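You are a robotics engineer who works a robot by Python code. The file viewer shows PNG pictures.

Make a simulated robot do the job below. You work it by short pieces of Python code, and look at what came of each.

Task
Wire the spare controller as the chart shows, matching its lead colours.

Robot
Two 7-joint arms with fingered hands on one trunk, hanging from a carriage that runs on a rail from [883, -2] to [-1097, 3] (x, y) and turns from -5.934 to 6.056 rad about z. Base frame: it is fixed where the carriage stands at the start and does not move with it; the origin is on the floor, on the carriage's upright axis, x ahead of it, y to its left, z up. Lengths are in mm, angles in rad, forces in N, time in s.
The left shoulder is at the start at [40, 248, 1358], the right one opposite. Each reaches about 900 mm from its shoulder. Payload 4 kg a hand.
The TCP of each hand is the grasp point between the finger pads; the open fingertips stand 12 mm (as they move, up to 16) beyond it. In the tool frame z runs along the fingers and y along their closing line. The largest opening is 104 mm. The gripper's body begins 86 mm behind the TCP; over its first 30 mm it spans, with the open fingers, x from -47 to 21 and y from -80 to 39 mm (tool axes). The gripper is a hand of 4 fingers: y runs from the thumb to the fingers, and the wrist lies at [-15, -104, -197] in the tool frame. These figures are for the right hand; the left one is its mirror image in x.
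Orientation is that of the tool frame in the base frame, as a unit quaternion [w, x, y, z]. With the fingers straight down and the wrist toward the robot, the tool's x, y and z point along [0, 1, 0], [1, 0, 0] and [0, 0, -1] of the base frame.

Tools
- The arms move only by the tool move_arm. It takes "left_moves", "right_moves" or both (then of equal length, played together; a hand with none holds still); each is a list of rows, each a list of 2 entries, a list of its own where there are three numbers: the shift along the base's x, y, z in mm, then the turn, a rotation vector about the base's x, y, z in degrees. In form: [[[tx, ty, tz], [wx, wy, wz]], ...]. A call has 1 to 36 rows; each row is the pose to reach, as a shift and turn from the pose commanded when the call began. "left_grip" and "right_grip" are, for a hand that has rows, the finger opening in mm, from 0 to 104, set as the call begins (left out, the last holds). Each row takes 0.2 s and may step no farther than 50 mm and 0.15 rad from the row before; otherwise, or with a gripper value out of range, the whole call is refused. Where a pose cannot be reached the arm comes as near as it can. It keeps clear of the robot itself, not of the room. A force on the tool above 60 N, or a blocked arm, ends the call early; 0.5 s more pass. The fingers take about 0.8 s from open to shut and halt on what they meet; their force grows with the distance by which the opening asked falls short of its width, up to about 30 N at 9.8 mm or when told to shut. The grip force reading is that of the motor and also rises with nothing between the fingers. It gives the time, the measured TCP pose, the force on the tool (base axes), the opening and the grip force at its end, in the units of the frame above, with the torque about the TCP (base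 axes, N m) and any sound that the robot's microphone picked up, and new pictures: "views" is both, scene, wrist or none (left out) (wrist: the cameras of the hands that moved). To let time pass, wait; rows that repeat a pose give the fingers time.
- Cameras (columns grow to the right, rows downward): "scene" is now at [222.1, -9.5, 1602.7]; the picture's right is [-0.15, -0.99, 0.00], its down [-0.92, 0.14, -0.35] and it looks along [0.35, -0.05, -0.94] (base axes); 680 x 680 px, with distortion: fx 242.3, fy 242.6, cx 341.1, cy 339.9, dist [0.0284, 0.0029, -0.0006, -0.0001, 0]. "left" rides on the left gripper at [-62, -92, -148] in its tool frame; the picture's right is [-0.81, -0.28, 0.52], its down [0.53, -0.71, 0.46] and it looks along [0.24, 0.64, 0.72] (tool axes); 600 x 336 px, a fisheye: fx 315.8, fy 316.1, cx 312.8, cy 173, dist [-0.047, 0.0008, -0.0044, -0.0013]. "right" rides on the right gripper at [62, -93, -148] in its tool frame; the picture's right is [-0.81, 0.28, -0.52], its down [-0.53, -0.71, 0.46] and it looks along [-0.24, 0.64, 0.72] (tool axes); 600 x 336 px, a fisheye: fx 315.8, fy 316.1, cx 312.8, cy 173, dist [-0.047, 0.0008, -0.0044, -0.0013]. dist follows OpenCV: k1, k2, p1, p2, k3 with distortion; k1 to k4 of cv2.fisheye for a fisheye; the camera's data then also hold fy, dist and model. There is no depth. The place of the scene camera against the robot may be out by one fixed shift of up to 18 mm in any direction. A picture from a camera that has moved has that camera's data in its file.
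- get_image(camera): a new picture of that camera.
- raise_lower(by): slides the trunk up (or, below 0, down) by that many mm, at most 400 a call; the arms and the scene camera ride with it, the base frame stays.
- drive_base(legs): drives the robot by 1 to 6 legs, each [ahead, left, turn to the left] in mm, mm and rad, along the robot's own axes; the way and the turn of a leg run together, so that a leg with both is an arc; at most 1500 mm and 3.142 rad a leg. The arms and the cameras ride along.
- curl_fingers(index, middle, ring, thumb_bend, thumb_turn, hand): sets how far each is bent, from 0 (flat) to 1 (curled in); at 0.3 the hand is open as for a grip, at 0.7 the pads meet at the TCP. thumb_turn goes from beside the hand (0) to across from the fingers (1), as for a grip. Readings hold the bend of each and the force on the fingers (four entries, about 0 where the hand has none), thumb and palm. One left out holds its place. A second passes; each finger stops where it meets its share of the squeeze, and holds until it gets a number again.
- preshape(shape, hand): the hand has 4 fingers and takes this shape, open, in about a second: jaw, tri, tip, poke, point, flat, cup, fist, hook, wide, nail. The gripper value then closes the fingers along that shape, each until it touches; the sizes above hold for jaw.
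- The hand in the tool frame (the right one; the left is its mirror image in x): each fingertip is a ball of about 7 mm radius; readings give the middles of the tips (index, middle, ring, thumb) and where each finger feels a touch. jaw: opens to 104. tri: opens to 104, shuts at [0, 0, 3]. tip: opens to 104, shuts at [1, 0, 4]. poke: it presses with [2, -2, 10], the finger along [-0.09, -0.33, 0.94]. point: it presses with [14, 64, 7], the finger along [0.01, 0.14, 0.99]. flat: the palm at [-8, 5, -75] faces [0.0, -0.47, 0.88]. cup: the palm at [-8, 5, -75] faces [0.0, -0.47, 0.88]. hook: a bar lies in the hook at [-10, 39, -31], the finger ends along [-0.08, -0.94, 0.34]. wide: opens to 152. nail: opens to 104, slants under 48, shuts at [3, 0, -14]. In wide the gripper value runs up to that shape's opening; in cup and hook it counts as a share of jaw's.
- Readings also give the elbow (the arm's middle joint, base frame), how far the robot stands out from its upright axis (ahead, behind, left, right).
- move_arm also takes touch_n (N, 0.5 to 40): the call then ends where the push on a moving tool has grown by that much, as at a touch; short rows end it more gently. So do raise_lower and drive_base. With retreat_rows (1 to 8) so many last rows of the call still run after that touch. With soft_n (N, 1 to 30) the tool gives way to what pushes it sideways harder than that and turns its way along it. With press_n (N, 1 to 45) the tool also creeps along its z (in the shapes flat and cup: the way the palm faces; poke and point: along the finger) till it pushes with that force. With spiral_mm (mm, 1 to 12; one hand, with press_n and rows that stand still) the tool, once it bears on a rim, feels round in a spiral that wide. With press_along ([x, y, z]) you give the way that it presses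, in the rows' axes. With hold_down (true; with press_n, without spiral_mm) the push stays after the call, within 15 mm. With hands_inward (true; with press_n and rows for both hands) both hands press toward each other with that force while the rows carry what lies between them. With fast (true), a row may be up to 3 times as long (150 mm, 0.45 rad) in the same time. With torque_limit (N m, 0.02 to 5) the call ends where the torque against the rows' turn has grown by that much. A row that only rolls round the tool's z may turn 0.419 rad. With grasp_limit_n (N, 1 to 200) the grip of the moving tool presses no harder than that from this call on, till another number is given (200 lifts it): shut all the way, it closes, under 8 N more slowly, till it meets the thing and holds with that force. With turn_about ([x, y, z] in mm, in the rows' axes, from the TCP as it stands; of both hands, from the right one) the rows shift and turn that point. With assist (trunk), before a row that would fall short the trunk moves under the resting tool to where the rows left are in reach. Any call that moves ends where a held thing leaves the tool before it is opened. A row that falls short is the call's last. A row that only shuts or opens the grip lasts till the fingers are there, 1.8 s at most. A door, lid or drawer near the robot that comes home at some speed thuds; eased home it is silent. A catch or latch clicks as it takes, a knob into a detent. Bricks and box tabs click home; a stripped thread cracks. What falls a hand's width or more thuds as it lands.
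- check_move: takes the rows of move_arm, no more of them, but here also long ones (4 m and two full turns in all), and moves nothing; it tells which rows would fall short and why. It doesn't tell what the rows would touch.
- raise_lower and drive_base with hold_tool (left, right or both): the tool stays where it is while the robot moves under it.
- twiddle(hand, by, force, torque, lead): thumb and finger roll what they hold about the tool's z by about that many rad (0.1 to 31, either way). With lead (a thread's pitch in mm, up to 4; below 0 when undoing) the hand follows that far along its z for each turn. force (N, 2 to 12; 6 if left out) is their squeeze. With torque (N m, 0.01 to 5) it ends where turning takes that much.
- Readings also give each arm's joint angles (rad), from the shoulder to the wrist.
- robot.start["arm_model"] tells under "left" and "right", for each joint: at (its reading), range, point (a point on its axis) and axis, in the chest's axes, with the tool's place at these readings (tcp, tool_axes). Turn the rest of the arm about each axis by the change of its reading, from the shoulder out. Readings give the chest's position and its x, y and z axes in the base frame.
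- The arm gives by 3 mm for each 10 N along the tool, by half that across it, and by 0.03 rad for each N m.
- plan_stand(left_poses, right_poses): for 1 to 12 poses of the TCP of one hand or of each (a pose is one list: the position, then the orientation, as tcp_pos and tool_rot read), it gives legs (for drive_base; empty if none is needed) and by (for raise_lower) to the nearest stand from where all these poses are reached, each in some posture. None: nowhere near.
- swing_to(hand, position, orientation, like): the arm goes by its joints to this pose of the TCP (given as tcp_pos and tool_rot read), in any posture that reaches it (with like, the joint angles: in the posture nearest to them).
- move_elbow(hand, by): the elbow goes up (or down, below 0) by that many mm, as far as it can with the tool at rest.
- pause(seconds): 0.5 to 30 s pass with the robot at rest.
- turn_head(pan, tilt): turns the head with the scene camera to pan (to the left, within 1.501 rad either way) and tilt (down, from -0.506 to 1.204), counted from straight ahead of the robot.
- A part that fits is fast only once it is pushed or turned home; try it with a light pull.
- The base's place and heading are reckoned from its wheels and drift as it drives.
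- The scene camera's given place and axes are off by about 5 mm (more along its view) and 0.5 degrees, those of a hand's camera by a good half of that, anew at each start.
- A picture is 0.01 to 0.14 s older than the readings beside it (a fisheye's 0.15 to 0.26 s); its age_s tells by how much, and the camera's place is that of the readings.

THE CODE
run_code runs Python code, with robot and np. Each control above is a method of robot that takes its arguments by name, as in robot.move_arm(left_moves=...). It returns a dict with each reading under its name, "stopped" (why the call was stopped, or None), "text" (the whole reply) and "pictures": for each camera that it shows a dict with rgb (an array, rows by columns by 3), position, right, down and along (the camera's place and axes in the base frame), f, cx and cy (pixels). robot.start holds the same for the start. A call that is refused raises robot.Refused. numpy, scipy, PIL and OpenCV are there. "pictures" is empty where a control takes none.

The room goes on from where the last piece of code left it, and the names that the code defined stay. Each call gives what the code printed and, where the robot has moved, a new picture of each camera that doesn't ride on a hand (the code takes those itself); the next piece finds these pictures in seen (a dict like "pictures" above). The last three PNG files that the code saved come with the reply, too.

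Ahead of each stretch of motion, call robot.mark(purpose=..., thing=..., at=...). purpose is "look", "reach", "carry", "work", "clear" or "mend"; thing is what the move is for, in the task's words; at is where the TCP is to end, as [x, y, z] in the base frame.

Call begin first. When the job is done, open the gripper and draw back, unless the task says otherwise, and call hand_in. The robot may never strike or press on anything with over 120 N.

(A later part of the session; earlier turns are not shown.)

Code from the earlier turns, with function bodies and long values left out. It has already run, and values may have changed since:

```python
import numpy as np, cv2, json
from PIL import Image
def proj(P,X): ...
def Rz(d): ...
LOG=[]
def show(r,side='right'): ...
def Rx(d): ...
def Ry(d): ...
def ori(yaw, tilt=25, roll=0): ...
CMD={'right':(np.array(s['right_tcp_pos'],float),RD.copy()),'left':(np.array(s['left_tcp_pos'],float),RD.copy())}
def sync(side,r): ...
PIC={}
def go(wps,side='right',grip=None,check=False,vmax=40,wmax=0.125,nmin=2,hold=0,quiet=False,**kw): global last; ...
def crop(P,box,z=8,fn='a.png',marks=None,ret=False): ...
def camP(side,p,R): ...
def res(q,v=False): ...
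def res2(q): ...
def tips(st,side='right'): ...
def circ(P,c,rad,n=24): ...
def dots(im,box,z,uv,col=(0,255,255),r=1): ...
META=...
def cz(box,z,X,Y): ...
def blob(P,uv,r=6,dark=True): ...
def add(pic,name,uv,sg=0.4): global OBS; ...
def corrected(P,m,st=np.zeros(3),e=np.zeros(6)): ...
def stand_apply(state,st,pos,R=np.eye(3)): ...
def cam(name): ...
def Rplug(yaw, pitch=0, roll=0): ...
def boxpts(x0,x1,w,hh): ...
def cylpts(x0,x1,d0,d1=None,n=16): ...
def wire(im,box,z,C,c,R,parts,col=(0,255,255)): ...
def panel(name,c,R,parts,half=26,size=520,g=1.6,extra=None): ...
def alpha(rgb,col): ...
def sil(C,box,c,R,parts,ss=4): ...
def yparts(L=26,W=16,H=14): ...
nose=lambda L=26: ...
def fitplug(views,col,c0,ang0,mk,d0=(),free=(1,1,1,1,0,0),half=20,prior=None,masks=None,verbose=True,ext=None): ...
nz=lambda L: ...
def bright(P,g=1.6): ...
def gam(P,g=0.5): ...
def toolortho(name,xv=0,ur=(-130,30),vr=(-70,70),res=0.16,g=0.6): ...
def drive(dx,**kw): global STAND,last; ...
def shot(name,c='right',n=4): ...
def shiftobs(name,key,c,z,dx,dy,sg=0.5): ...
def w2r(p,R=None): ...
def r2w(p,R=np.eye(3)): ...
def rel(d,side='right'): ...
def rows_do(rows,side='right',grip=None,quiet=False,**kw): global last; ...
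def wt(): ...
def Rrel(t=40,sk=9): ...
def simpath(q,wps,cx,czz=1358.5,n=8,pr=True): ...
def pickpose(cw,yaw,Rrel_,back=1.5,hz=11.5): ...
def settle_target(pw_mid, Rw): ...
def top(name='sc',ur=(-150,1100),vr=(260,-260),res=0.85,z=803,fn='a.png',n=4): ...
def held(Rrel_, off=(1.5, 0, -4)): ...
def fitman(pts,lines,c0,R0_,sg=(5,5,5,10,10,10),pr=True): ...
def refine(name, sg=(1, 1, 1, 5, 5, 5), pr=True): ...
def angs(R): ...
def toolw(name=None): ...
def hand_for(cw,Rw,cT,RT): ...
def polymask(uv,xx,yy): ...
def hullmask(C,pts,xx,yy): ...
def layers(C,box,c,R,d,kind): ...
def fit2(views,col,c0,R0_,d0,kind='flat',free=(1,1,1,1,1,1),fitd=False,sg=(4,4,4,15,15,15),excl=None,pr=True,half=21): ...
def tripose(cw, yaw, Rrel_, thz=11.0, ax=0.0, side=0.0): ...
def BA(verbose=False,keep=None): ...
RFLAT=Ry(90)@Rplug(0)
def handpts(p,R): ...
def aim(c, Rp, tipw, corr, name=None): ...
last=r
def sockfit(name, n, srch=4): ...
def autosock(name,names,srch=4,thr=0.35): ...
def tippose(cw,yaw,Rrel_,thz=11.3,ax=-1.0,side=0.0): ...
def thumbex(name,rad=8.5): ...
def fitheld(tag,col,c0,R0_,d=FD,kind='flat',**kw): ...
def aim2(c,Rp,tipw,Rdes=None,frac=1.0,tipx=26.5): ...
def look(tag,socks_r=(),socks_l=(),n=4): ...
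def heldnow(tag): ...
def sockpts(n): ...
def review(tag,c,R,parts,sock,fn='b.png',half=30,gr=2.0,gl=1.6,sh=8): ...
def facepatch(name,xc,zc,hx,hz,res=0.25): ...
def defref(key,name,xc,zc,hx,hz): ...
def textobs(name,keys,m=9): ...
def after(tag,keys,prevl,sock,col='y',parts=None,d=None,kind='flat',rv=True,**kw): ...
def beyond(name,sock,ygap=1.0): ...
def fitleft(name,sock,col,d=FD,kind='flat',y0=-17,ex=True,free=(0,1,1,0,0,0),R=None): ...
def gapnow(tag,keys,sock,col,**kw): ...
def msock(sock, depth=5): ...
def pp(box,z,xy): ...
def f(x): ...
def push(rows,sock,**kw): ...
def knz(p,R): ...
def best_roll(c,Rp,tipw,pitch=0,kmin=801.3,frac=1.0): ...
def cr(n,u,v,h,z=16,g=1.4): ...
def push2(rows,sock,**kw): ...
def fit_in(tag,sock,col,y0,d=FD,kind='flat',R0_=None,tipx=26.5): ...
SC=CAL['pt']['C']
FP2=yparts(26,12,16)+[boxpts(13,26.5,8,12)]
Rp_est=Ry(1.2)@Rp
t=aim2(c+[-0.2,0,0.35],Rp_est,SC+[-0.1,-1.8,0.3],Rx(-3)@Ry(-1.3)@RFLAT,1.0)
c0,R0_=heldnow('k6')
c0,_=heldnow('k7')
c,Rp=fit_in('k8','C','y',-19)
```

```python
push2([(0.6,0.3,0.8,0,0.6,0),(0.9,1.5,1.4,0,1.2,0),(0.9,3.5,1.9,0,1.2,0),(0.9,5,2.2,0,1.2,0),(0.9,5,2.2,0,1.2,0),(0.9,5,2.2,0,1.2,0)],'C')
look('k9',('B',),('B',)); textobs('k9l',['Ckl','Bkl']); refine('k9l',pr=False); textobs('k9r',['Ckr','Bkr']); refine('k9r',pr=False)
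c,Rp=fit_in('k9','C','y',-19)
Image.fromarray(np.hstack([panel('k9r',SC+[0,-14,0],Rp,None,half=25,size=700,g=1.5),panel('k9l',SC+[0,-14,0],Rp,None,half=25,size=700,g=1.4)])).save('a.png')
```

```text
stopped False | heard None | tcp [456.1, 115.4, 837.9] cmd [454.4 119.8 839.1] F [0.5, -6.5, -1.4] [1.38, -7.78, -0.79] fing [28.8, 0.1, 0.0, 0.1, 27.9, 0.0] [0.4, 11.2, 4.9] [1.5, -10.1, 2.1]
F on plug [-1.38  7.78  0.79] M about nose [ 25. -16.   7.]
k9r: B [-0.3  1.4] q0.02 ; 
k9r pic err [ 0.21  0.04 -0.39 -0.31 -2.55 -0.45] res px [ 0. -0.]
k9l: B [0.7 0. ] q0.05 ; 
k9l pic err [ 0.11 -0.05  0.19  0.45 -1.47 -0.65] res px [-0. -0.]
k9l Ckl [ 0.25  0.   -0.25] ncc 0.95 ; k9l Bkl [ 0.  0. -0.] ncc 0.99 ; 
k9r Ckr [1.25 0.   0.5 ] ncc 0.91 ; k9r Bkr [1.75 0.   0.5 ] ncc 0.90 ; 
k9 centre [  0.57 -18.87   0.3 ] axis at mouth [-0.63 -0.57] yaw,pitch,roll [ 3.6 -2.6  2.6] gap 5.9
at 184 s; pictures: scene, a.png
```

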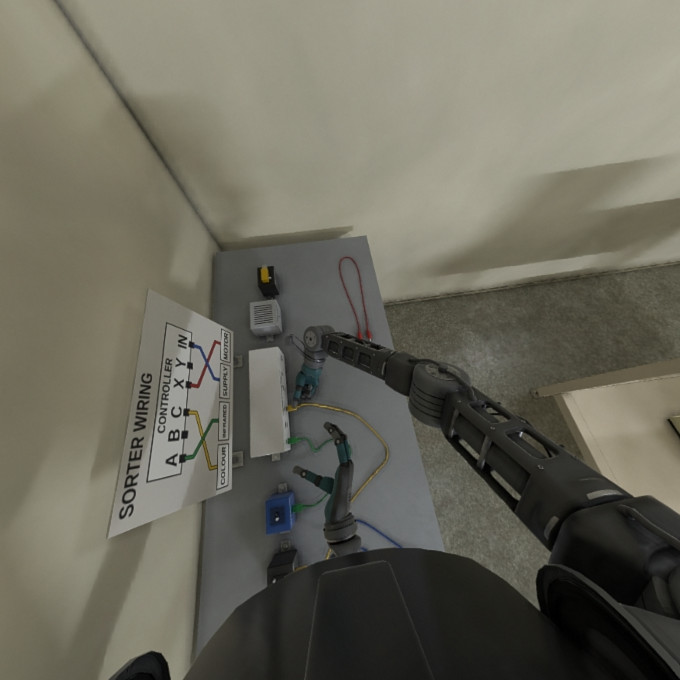

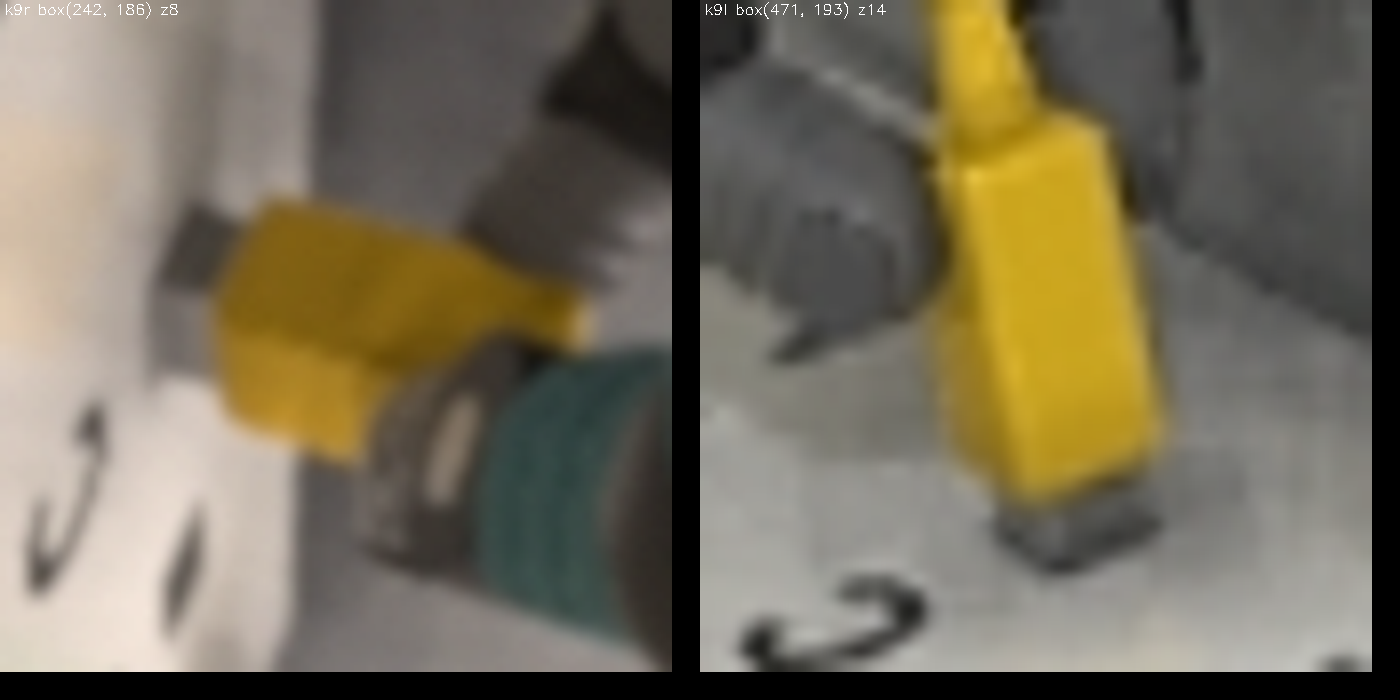

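```python
push([(-0.4,2.5,0.1),(-0.7,5.5,0.5),(-0.9,8.5,1.0),(-1,11.5,1.5),(-1,11.5,1.5),(-1,11.5,1.5)],'C')
look('k10',(),('B',)); textobs('k10l',['Ckl','Bkl']); refine('k10l',pr=False)
c,Rp=fitleft('k10l','C','y',y0=-14,free=(0,1,1,1,1,0))
Image.fromarray(np.hstack([panel('k10r',SC+[0,-12,0],Rp,None,half=25,size=700,g=1.5),panel('k10l',SC+[0,-12,0],Rp,None,half=25,size=700,g=1.4)])).save('a.png')
```

```text
stopped None | heard snap | tcp [456.8, 120.7, 837.5] cmd [453.4 131.3 840.6] F [1.3, -13.8, -0.8] [0.69, -14.71, -0.58] fing [28.7, 0.1, 0.0, 0.0, 28.5, 0.0] [0.4, 11.2, 4.9] [-0.6, -9.5, 2.3]
F on plug [-0.69 14.71  0.58] M about nose [21. 15. 89.]
k10l: B [ 0.  -0.7] q0.05 ; 
k10l pic err [-0.06  0.18  0.06  0.67 -0.2   1.31] res px [0. 0.]
k10l Ckl [ 0.    0.   -0.25] ncc 0.93 ; k10l Bkl [ 0.    0.   -0.25] ncc 0.98 ; 
k10l centre-socket [  0.   -13.75  -0.29] [-0.   0.3 -2.5] gap 0.7
at 185 s; pictures: scene, a.png
```

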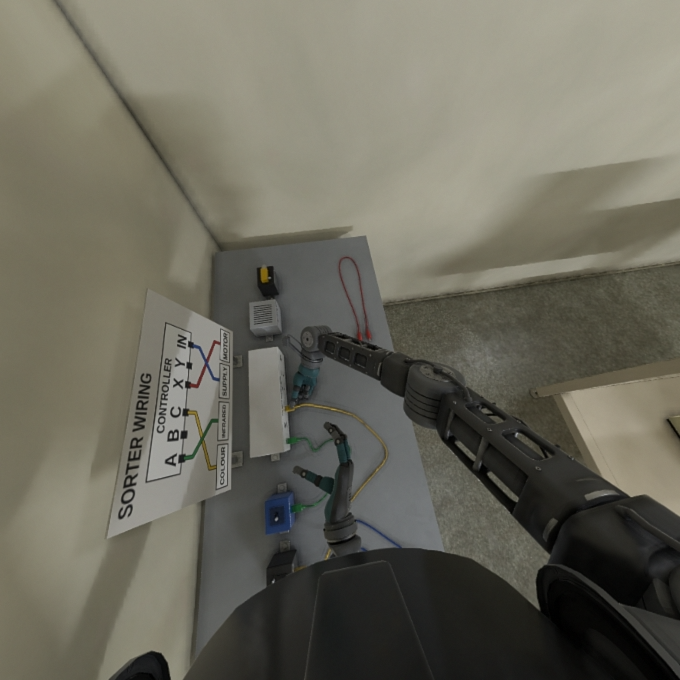

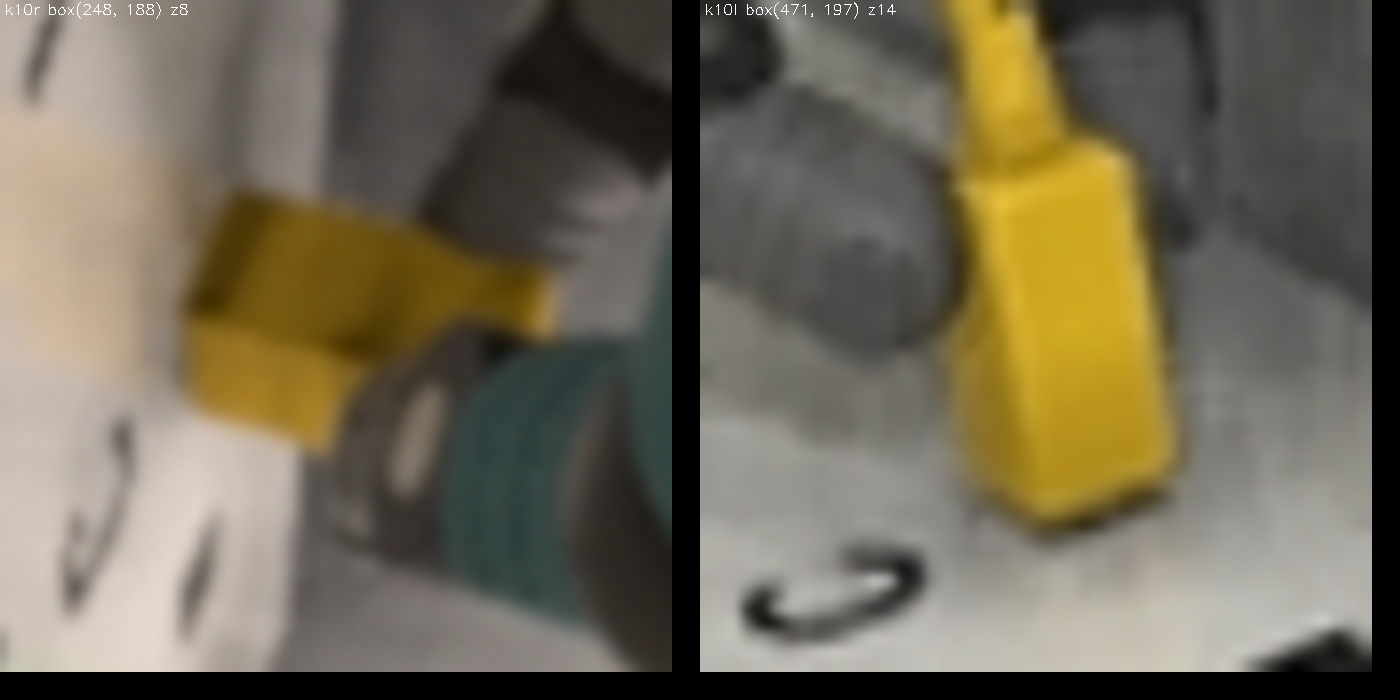

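```python
push([(0.4,-5,-1.3),(0.8,-10,-2.6),(1.2,-15,-3.8),(1.2,-15,-3.8),(1.2,-15,-3.8)],'C')
look('k11',(),('B',)); textobs('k11l',['Ckl','Bkl']); refine('k11l',pr=False)
c,Rp=fitleft('k11l','C','y',y0=-14,free=(0,1,1,1,1,0))
Image.fromarray(np.hstack([panel('k11r',SC+[0,-12,0],Rp,None,half=25,size=700,g=1.5),panel('k11l',SC+[0,-12,0],Rp,None,half=25,size=700,g=1.4)])).save('a.png')
```

```text
stopped None | heard None | tcp [454.0, 119.7, 837.5] cmd [454.6 116.3 836.8] F [-0.1, 3.4, 0.8] [0.03, 2.54, -0.19] fing [26.5, 0.1, 0.0, 0.1, 27.8, 0.0] [0.5, 11.1, 3.4] [2.4, -10.3, 2.7]
F on plug [-0.03 -2.54  0.19] M about nose [-77. -51.  34.]
k11l: B [1.3 0.5] q0.05 ; 
k11l pic err [ 0.22 -0.19  0.29  0.38 -2.48 -1.9 ] res px [-0. -0.]
k11l Ckl [ 0.25  0.   -0.  ] ncc 0.94 ; k11l Bkl [-0.25  0.   -0.  ] ncc 0.98 ; 
k11l centre-socket [  0.   -12.64   0.04] [ 0.  -1.1 -2.7] gap -0.4
at 187 s; pictures: scene, a.png
```

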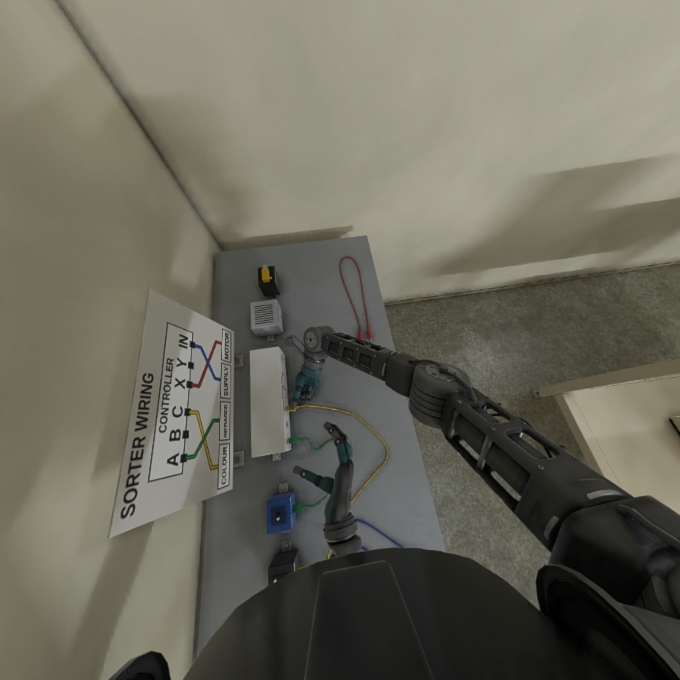

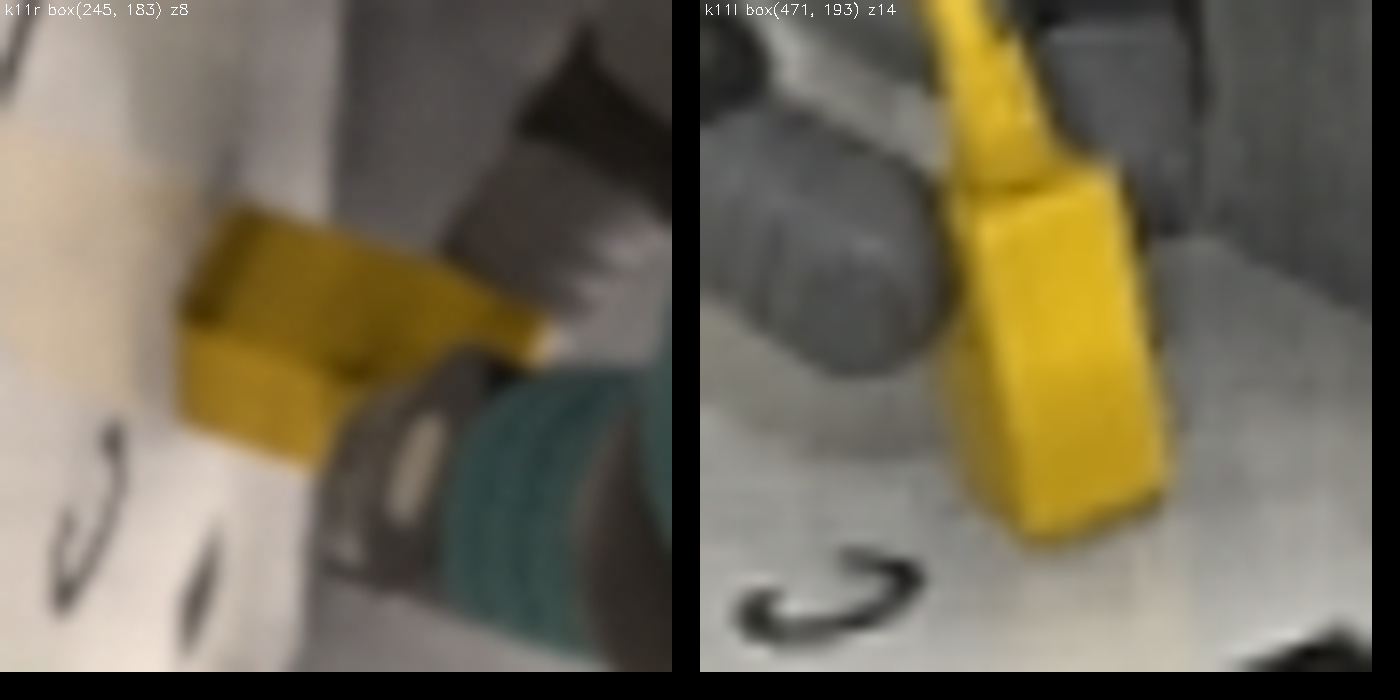

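```python
shot('sc','scene',4)
def near(pt,names):
    out=[]
    for n in names:
        if n not in META: continue
        C=cam(n); uv=proj(C,pt)[0]; d=np.linalg.norm(pt-C['position']); H,W=C['rgb'].shape[:2]
        if 15<uv[0]<W-15 and 15<uv[1]<H-15 and (pt-C['position'])@C['along']>0:
            a=C['rgb'][int(uv[1])-4:int(uv[1])+5,int(uv[0])-4:int(uv[0])+5].astype(float); out.append((round(d),n,round(float(max(alpha(a,'r').max(),alpha(a,'b').max())))))
    return sorted(out)
print(near(np.array([660,-124,808.]),PIC)[:14]); print(near(np.array([-12,-146,808.]),PIC)[:6])
cb=np.array([-7,-146,808.])
Image.fromarray(np.hstack([panel('g1r',cb,RFLAT,None,half=32,size=600,g=1.6),panel('g1r',np.array([28,-165,808.]),RFLAT,None,half=32,size=600,g=1.6)])).save('a.png')
```

```text
[(171, 'y2b', 87), (171, 'y2c', 71), (278, 'y2f', 2), (299, 'y2i', 0), (301, 'k2r', 5), (301, 'k3r', 5), (304, 'k1r', 4), (308, 'y2h', -1), (326, 'k0r', 5), (446, 'R0', 108), (450, 'g6r', 82), (491, 'h18r', 88), (543, 'k10l', 67), (544, 'k3l', 69)]
[(224, 'g2r', 56), (247, 'g3r', 60), (253, 'g1r', 58), (311, 'a2r', 18), (328, 'a7r', 3), (349, 'a8r', 3)]
at 187 s; pictures: a.png
```

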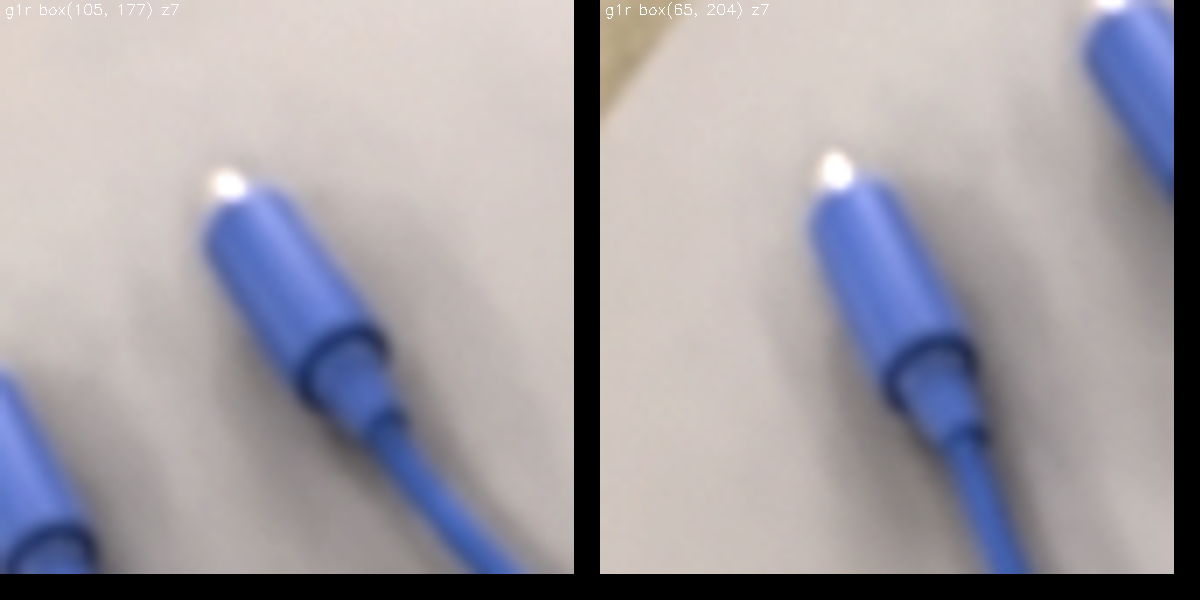

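```python
def bparts(L=25,D=11,NL=10): return [cylpts(-L/2,L/2,D),cylpts(-L/2-9,-L/2,6,7.5),cylpts(L/2,L/2+NL,5.5)]
c,R,d=fit2(['g2r','g3r','g1r'],'b',np.array([-7,-146,807.5]),Rplug(148),(25,11),'barrel',free=(1,1,0,0,0,1),fitd=True,half=22,sg=(8,8,4,15,15,15)); print(angs(R))
ims=[panel(n,c,R,bparts(*d),half=30,size=500,g=1.5) for n in('g2r','g3r','g1r')]
cr1,Rr1,d1=fit2(['y2b'],'r',np.array([659,-120,807.5]),Rplug(90),(25,11),'barrel',free=(1,1,0,0,0,1),fitd=True,half=20,sg=(8,8,4,15,15,15)); print(angs(Rr1))
ims2=[panel('y2b',cr1,Rr1,bparts(*d1),half=30,size=500,g=1.5),panel('y2b',cr1,Rr1,None,half=30,size=500,g=1.5),panel('g6r',cr1+[0,-18,0],Rr1,None,half=45,size=500,g=1.5)]
Image.fromarray(np.vstack([np.hstack(ims),np.hstack(ims2)])).save('a.png')
```

```text
c [  -8.34 -147.83  807.5 ] moved [-1.34 -1.83  0.    0.    0.    2.55] dims [23.93 12.29] cost 18.4
[150.6   0.   90. ]
c [ 647.62 -120.14  807.5 ] moved [-11.38  -0.14   0.     0.     0.   -16.68] dims [3.48 9.64] cost 6.8
[73.3  0.  90. ]
at 187 s; pictures: a.png
```

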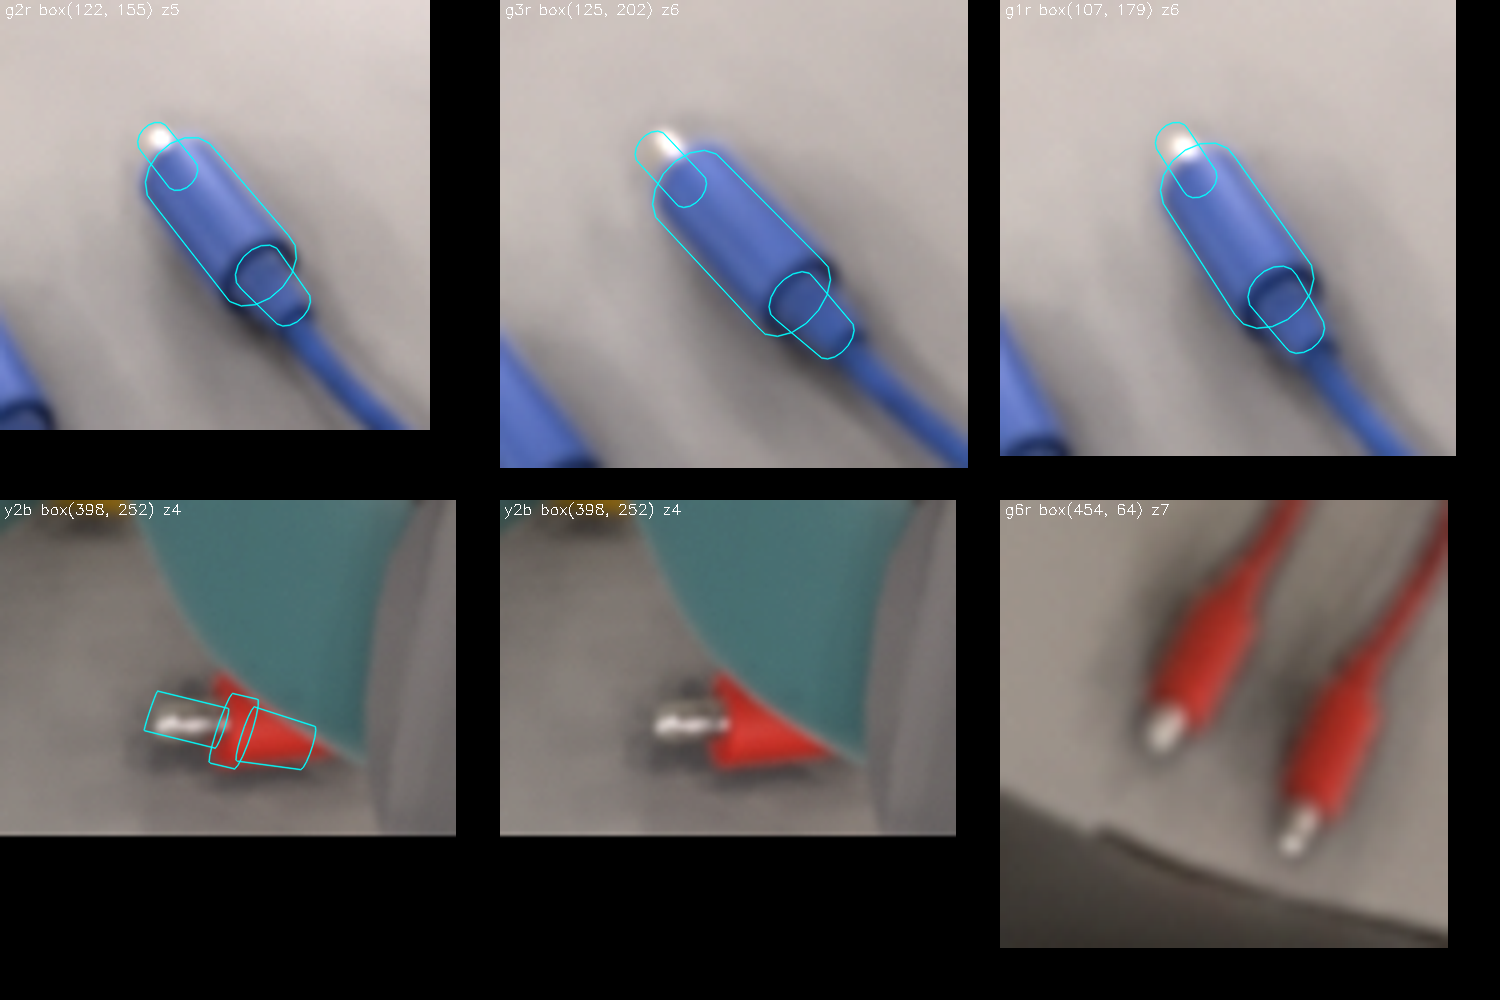

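```python
robot.mark(purpose='clear',thing='yellow lead, plug in port C',at=[460,-70,890])
p0,R0c=CMD['right']
r=rows_do([[(0,1,0.3),(0,0,0)],[(0,2,0.5),(0,0,0)],[(0,2,0.5),(0,0,0)]],grip=16,quiet=True)
print(last['right_contact_force'],last['right_grip_width'],last['right_finger forces'])
wps=[(p0+[14,0,1.5],R0c),(p0+[32,-10,8],R0c),((495,40,895),Rz(35)@Ry(45)@ori(0,26,0)),((445,-105,880),Rz(85)@Ry(4)@ori(0,18,0))]
c=go(wps,check=True)
if 'every row' in c['text']:
    r=go(wps,vmax=32,quiet=True)
    print(last['right_contact_force'],last['right_grip_width'],last['right_finger forces'])
    look('k12',(),('B','X')); textobs('k12l',['Ckl','Bkl']); refine('k12l',pr=False); fitleft('k12l','C','y',y0=-13,ex=False,free=(0,1,1,1,1,0))
    robot.mark(purpose='reach',thing='red lead, first plug',at=[662,-124,822])
    drive(230)
    last=robot.preshape(shape='nail',hand='right'); LOG.append(last); show(last); print(last['right_shape'])
    look('m0'); autosock('m0l',('X','Y','IN','SUP'),3); autosock('m0r',('X','Y','IN','SUP'),5); BA()
    top('sc',ur=(200,1130),res=0.62,fn='b.png')
    Image.fromarray(np.hstack([cam('m0r')['rgb'],cam('m0l')['rgb']]).astype(np.uint8)).save('a.png')
```

```text
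[0.1, -0.3, -0.5] 16.3 [0.0, 0.1, 0.0, 0.0, 0.0, 0.0]
18 rows: every row is in reach
right fingertips at the last pose, as now bent (base frame): [[445.0, -91.0, 876.0], [469.0, -106.0, 931.0], [487.0, -111.0, 932.0], [442.0, -119.0, 879.0]]
[-0.3, -0.5, -0.3] 18.2 [0.0, 0.1, 0.0, 0.0, 0.0, 0.0]
k12l: B [ 0.  -0.7] q0.05 ; X [ 0.2 -0.4] q0.05 ; 
k12l pic err [-0.32  0.26  0.03  0.78 -0.75  0.32] res px [ 0.1  0.1 -0.1 -0.1]
k12l Ckl [ 0.25  0.   -0.25] ncc 0.95 ; k12l Bkl [ 0.25  0.   -0.25] ncc 0.99 ; 
k12l centre-socket [  0.   -12.33   0.05] [ 0.  -1.5 -3.5] gap -0.7
time 193.9
stopped None
right_tcp_pos [674.5, -106.5, 880.3]
right_tool_rot [-0.156, 0.05, 0.986, -0.025]
right_contact_force [-0.2, -0.5, 0.3]
right_ft_torque [0.01, 0.07, 0.02]
right_grip_width 18.2
right_gripper_force 0.0
right_bend [0.63, 0.93, 0.95, 0.63, 1.0]
right_finger forces [0.1, 0.0, 0.0, 0.0, 0.0, 0.0]
right_fingertips [[1.1, 14.9, 4.5], [-8.2, -3.8, -47.0], [-24.3, -7.6, -55.6], [-0.7, -16.2, 3.7]]
right_joint angles [0.822, 0.876, -1.513, 1.868, 1.559, -0.855, -0.609]
right_elbow [565.5, -480.1, 1204.0]
chest position [358.2, -0.7, 1358.8]
robot x, y, heading [356.9, -3.3, -0.003]
stands out [444.0, 296.0, 353.0, 548.0]
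time 194.8
stopped None
right_tcp_pos [674.8, -106.5, 880.2]
right_tool_rot [-0.156, 0.05, 0.986, -0.025]
right_contact_force [0.4, -0.2, 0.1]
right_ft_torque [-0.03, -0.02, 0.03]
right_grip_width 91.2
right_gripper_force 0.0
right_bend [0.32, 0.93, 0.95, 0.34, 0.98]
right_finger forces [0.0, 0.0, 0.0, 0.1, 0.0, 0.1]
right_fingertips [[-0.3, 57.1, 2.2], [-8.2, -3.8, -47.0], [-24.3, -7.6, -55.6], [0.1, -59.3, 2.6]]
right_joint angles [0.822, 0.876, -1.513, 1.868, 1.559, -0.855, -0.609]
right_elbow [567.0, -479.9, 1204.6]
chest position [358.5, -0.6, 1358.8]
robot x, y, heading [357.4, -0.3, -0.007]
stands out [443.0, 296.0, 353.0, 548.0]
nail
m0l: X [1.4 0.1] q0.02 ; Y [1.2 0.2] q0.02 ; IN [1.3 0.2] q0.02 ; SUP [1.2 0.2] q0.05 ; 
m0r: X [0.2 0.6] q0.00 ; Y [0.3 0.6] q0.00 ; IN [0.3 0.6] q0.00 ; SUP [0.3 0.3] q0.07 ; 
cost 138.2 mount {'scene': array([-0.88,  0.26, -3.54,  1.2 , -0.38, -2.05]), 'left': array([ 0.8 ,  1.36, -4.93,  0.24, -3.01,  0.57]), 'right': array([ 1.62,  2.32,  2.09, -1.28,  0.6 ,  2.92])} stand [ 0.19 -0.09  1.04]
{'A': array([357.33, 143.89, 837.84]), 'B': array([402.32, 143.79, 837.9 ]), 'C': array([447.25, 143.76, 837.85]), 'X': array([507.26, 143.77, 837.87]), 'Y': array([552.36, 143.85, 837.81]), 'IN': array([604.39, 143.82, 837.91]), 'INF': array([191.7 , 143.9 , 837.74]), 'SUP': array([762.66, 143.86, 837.93]), 'COL': array([ 61.8 , 143.95, 837.6 ])}
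at 195 s; pictures: scene, b.png, a.png
```

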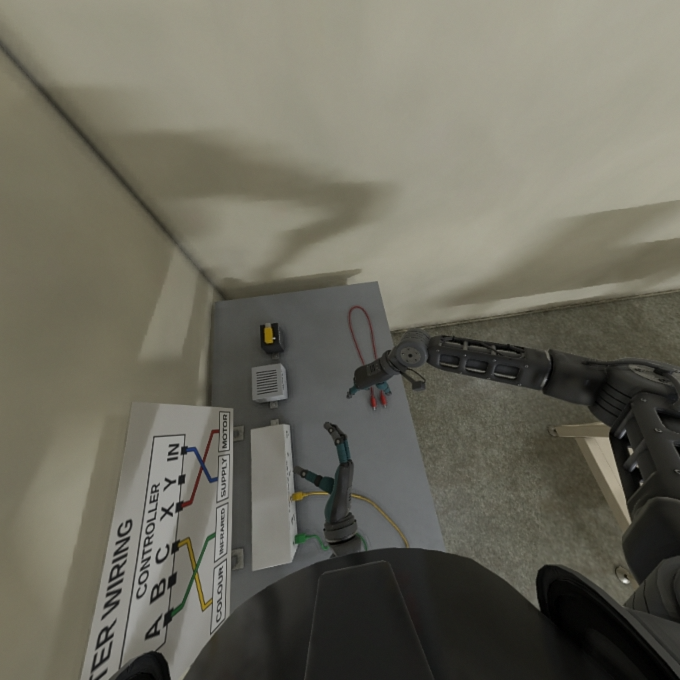

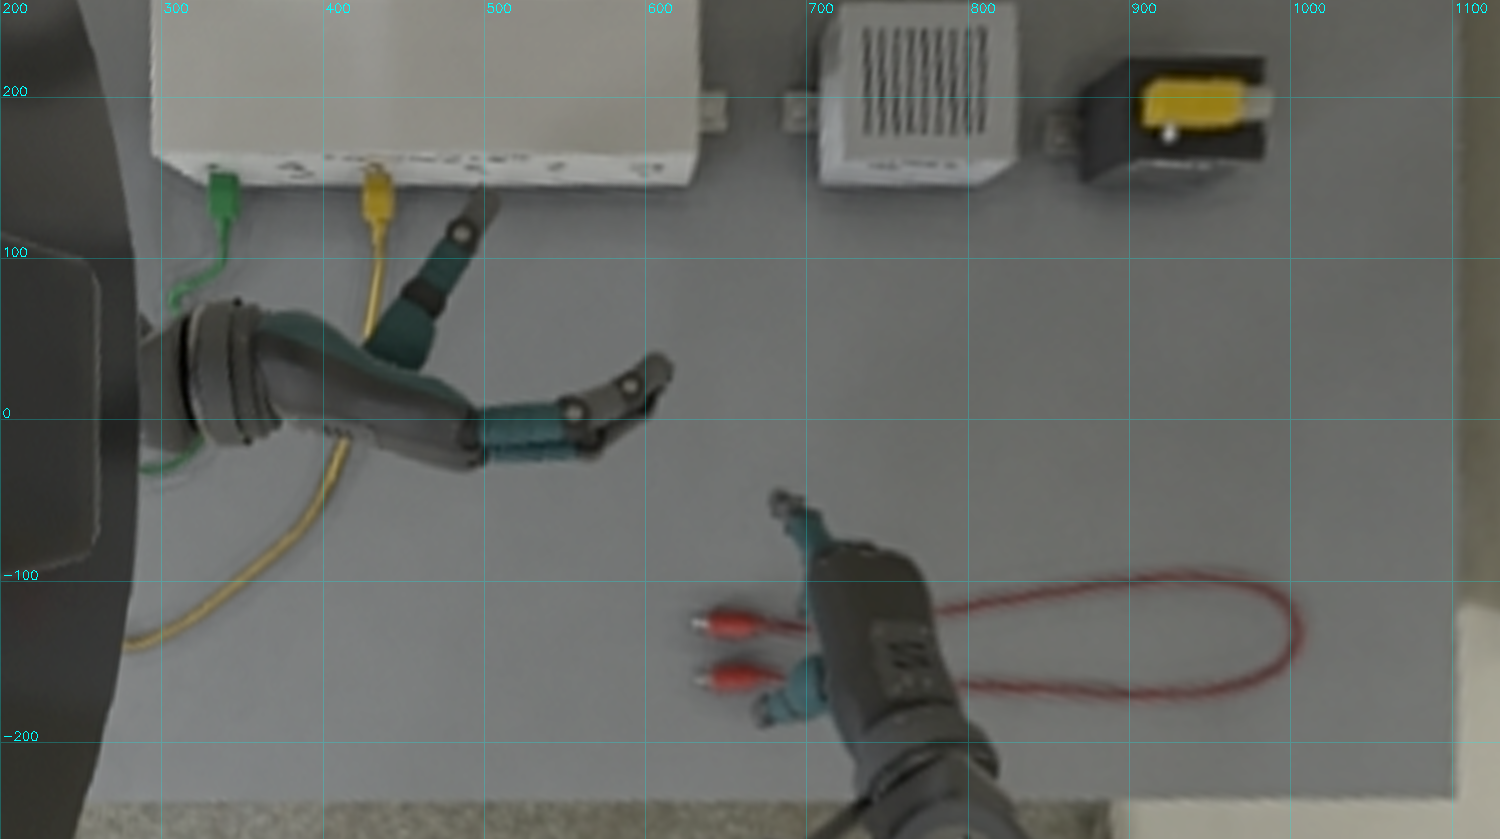

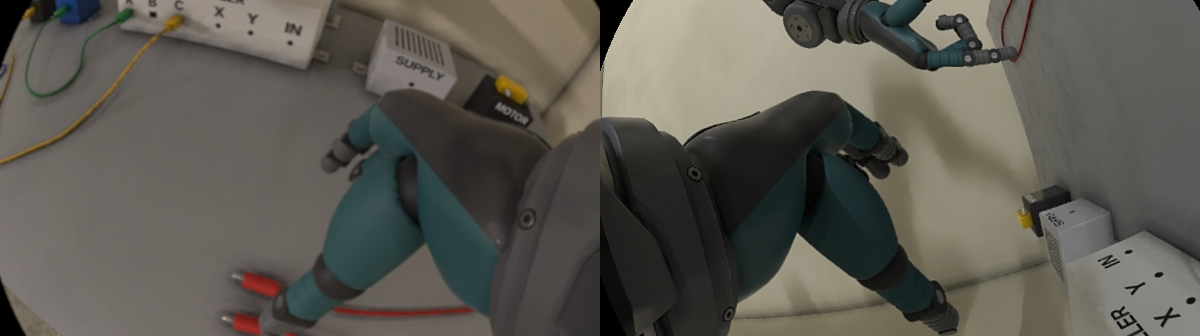

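```python
BD=(25,12)
cR1,RR1,_=fit2(['m0r','sc'],'r',np.array([655,-126,808.5]),Rplug(88),BD,'barrel',free=(1,1,0,0,0,1),half=17,sg=(6,6,4,15,15,15)); print(angs(RR1))
cR2,RR2,_=fit2(['sc'],'r',np.array([656,-160,808.5]),Rplug(92),BD,'barrel',free=(1,1,0,0,0,1),half=16,sg=(6,6,4,15,15,15)); print(angs(RR2))
yaw=angs(RR1)[0]
Rh=Rz(yaw)@ori(0,17,0)
ph=w2r(cR1+[3,0,0]-Rh@[2,0,-8]+[0,0,22])
print(ph)
r=go([(ph,Rh)],grip=20,vmax=15,hold=1)
look('m1',('X','Y','IN'),()); shot('sc','scene',4)
p,R=toolw('m1r'); T=np.array(last['right_fingertips'])[[0,3]]@R.T+p; print(T,p-toolw()[0])
Image.fromarray(np.hstack([panel(n,cR1,RR1,bparts(*BD),half=50,size=700,g=1.6,extra=T) for n in('m1r','sc')])).save('a.png')
Image.fromarray(np.hstack([cam('m1r')['rgb'],cam('m1l')['rgb']]).astype(np.uint8)).save('b.png')
```

```text
c [ 656.33 -126.52  808.5 ] moved [ 1.33 -0.52  0.    0.    0.    0.95] dims (25, 12) cost 3.6
[89.  0. 90.]
c [ 654.4  -159.01  808.5 ] moved [-1.6   0.99  0.    0.    0.    2.75] dims (25, 12) cost 0.1
[94.8  0.  90. ]
[ 658.57 -126.74  822.26]
time 197.3
stopped None
right_tcp_pos [655.8, -125.0, 822.4]
right_tool_rot [-0.148, 0.008, 0.989, 0.001]
right_contact_force [-0.2, -0.3, 1.1]
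right_ft_torque [-0.01, -0.01, 0.03]
right_grip_width 20.4
right_gripper_force 0.1
right_bend [0.72, 0.93, 0.95, 0.5, 1.0]
right_finger forces [0.0, 0.0, 0.0, 0.0, 0.0, 0.0]
right_fingertips [[2.9, 19.1, -14.1], [-8.2, -3.8, -47.0], [-24.6, -7.9, -55.0], [2.9, -18.1, -15.1]]
right_joint angles [0.702, 0.869, -1.504, 1.737, 1.662, -0.798, -0.922]
right_elbow [547.1, -479.7, 1182.6]
chest position [358.5, -0.6, 1358.8]
robot x, y, heading [357.4, -0.3, -0.007]
stands out [429.0, 296.0, 353.0, 547.0]
* right joints allow a turn about the tool's z of [2.618, -2.618]
cmd [ 658.57 -126.74  822.26] rot err deg [-0.02  0.02  0.08]
m1r: X out; Y out; IN [-0.6  1. ] q0.00 ; 
m1r pic err [ 0.06  0.11  0.27  2.92  0.02 -0.65] res px [ 0. -0.]
[[ 656.31 -104.8   835.28]
 [ 655.98 -142.    836.17]] [-1.51  0.93 -1.48]
at 197 s; pictures: scene, a.png, b.png
```

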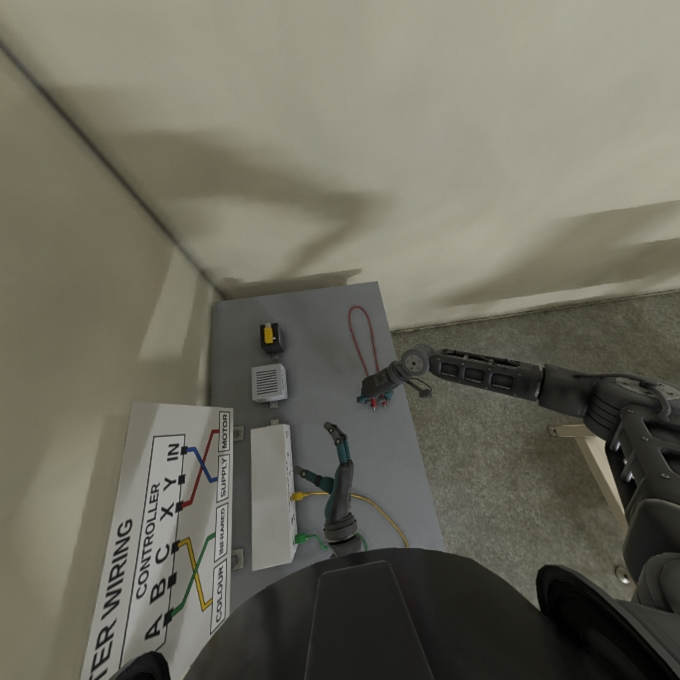

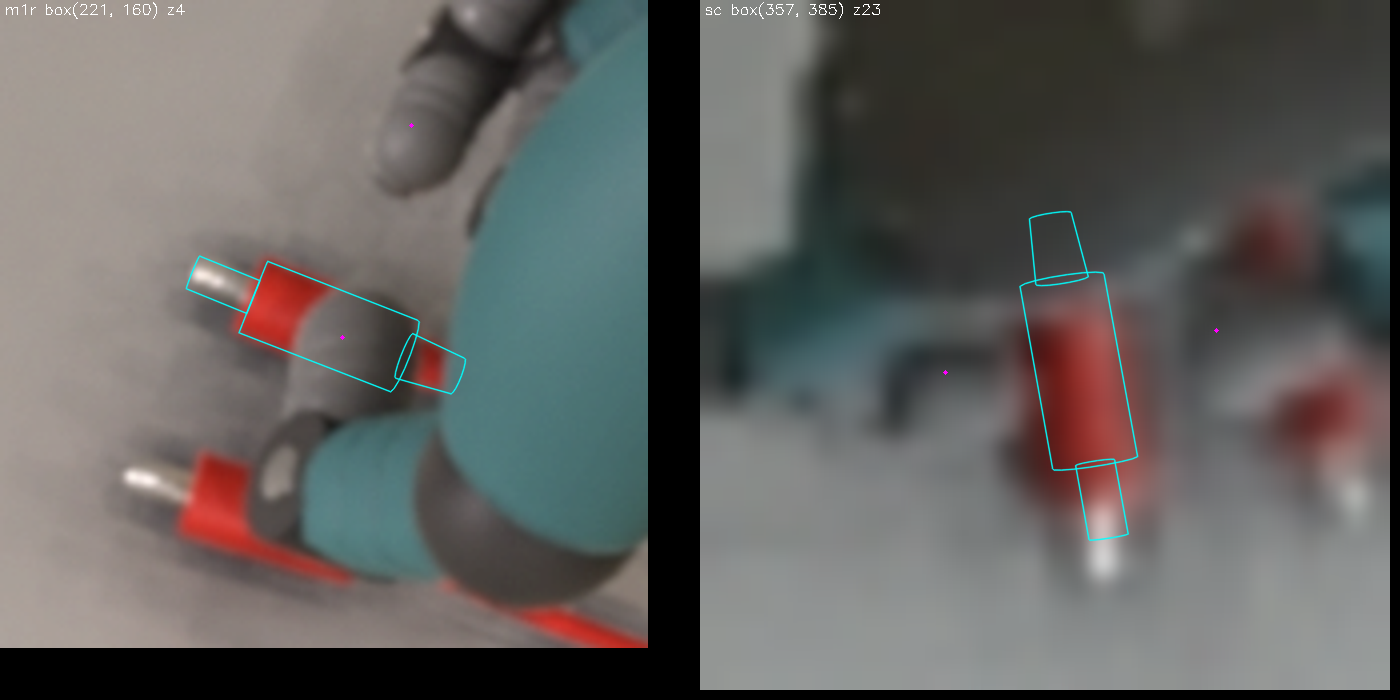

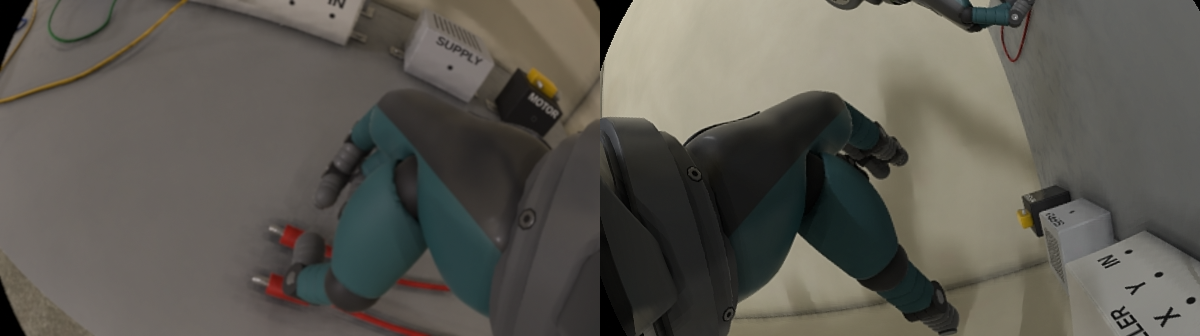

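```python
Image.fromarray(toolortho('m1r',xv=3,ur=(-70,20),vr=(-70,60),res=0.14)).save('a.png')
Image.fromarray(crop(bright(cam('m1l'),1.5),(300,0,440,60),8,ret=True)).save('b.png')
c1,R1_,_=fit2(['m1r'],'r',cR1,RR1,BD,'barrel',free=(1,1,0,0,0,1),half=17,excl={'m1r':[[(294,243),(304,232),(330,232),(340,215),(345,300),(280,300),(283,262)]]}); print(angs(R1_))
```

```text
c [ 655.46 -126.83  808.5 ] moved [-0.86 -0.31  0.    0.    0.   -1.87] dims (25, 12) cost 2.2
[87.1  0.  90. ]
at 197 s; pictures: a.png, b.png
```

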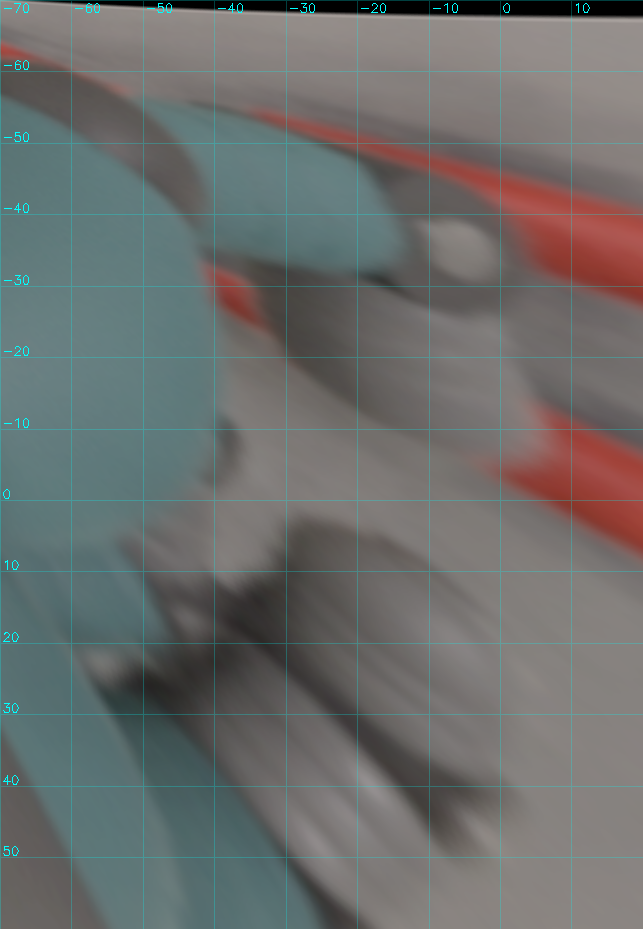

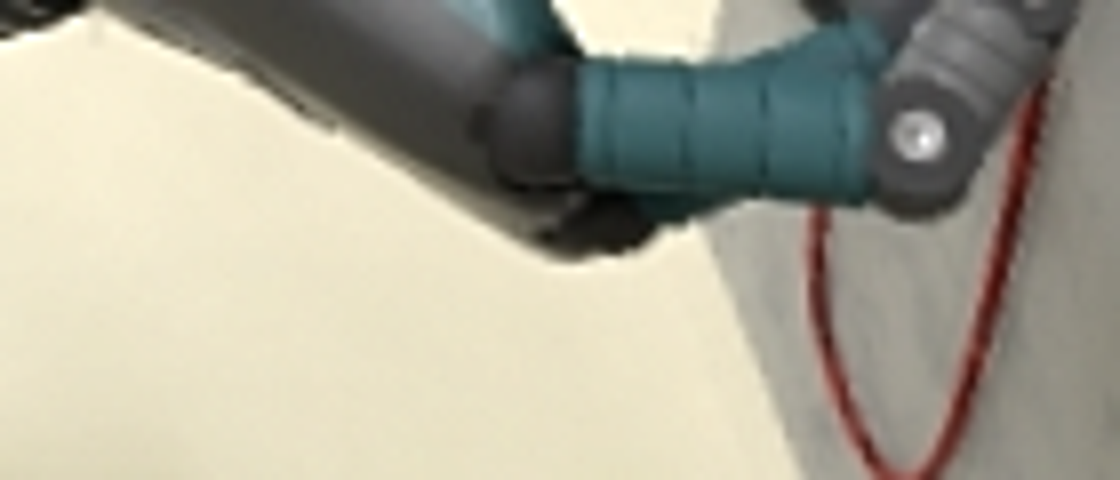

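```python
Rh=Rz(87.5)@Ry(1.0)@ori(0,25,0)
th=np.array(last['right_fingertips'][3])
def thumb_at(x,y,h): return (w2r(np.array([x,y,800.4+h]))-Rh@th,Rh)
wps=[thumb_at(660,-141.5,17),thumb_at(660,-133,12.5),thumb_at(660,-123.5,10),thumb_at(660,-122.5,6)]
r=go(wps,vmax=5,wmax=0.05,touch_n=2.5,quiet=True); print(last['stopped'],wt(),last['right_finger forces'],last.get('right_touch'),last['right_contact_force'])
look('m2',('IN','SUP'),()); shot('sc','scene',4)
p,R=toolw('m2r'); T=np.array(last['right_fingertips'])[[0,3]]@R.T+p; print(T,p-toolw()[0])
Image.fromarray(np.hstack([panel(n,cR1+[0,12,0],RR1,None,half=50,size=700,g=1.6,extra=T) for n in('m2r','sc')])).save('a.png')
```

```text
stopped in row 7 (right hand): the force on the tool changed by as much as was asked; the commanded pose now lies on the row's line, as far along as the tool got [[ 658.59 -105.03  816.4 ]
 [ 681.86 -126.63  842.02]
 [ 700.19 -130.54  842.49]
 [ 657.89 -140.32  817.86]] [0.1, 0.1, 0.0, 0.0, 2.2, 0.0] [None, None, None, [-2.6, -34.8, -12.3]] [0.3, 0.3, 2.3]
m2r: IN [0. 1.] q0.01 ; SUP [0.2 1. ] q0.00 ; 
m2r pic err [-0.04  0.45  0.11  2.39  0.32  0.84] res px [ 0.1  0.  -0.1 -0. ]
[[ 656.81 -102.73  814.9 ]
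 [ 656.13 -138.02  816.3 ]] [-1.76  2.32 -1.54]
at 200 s; pictures: scene, a.png
```

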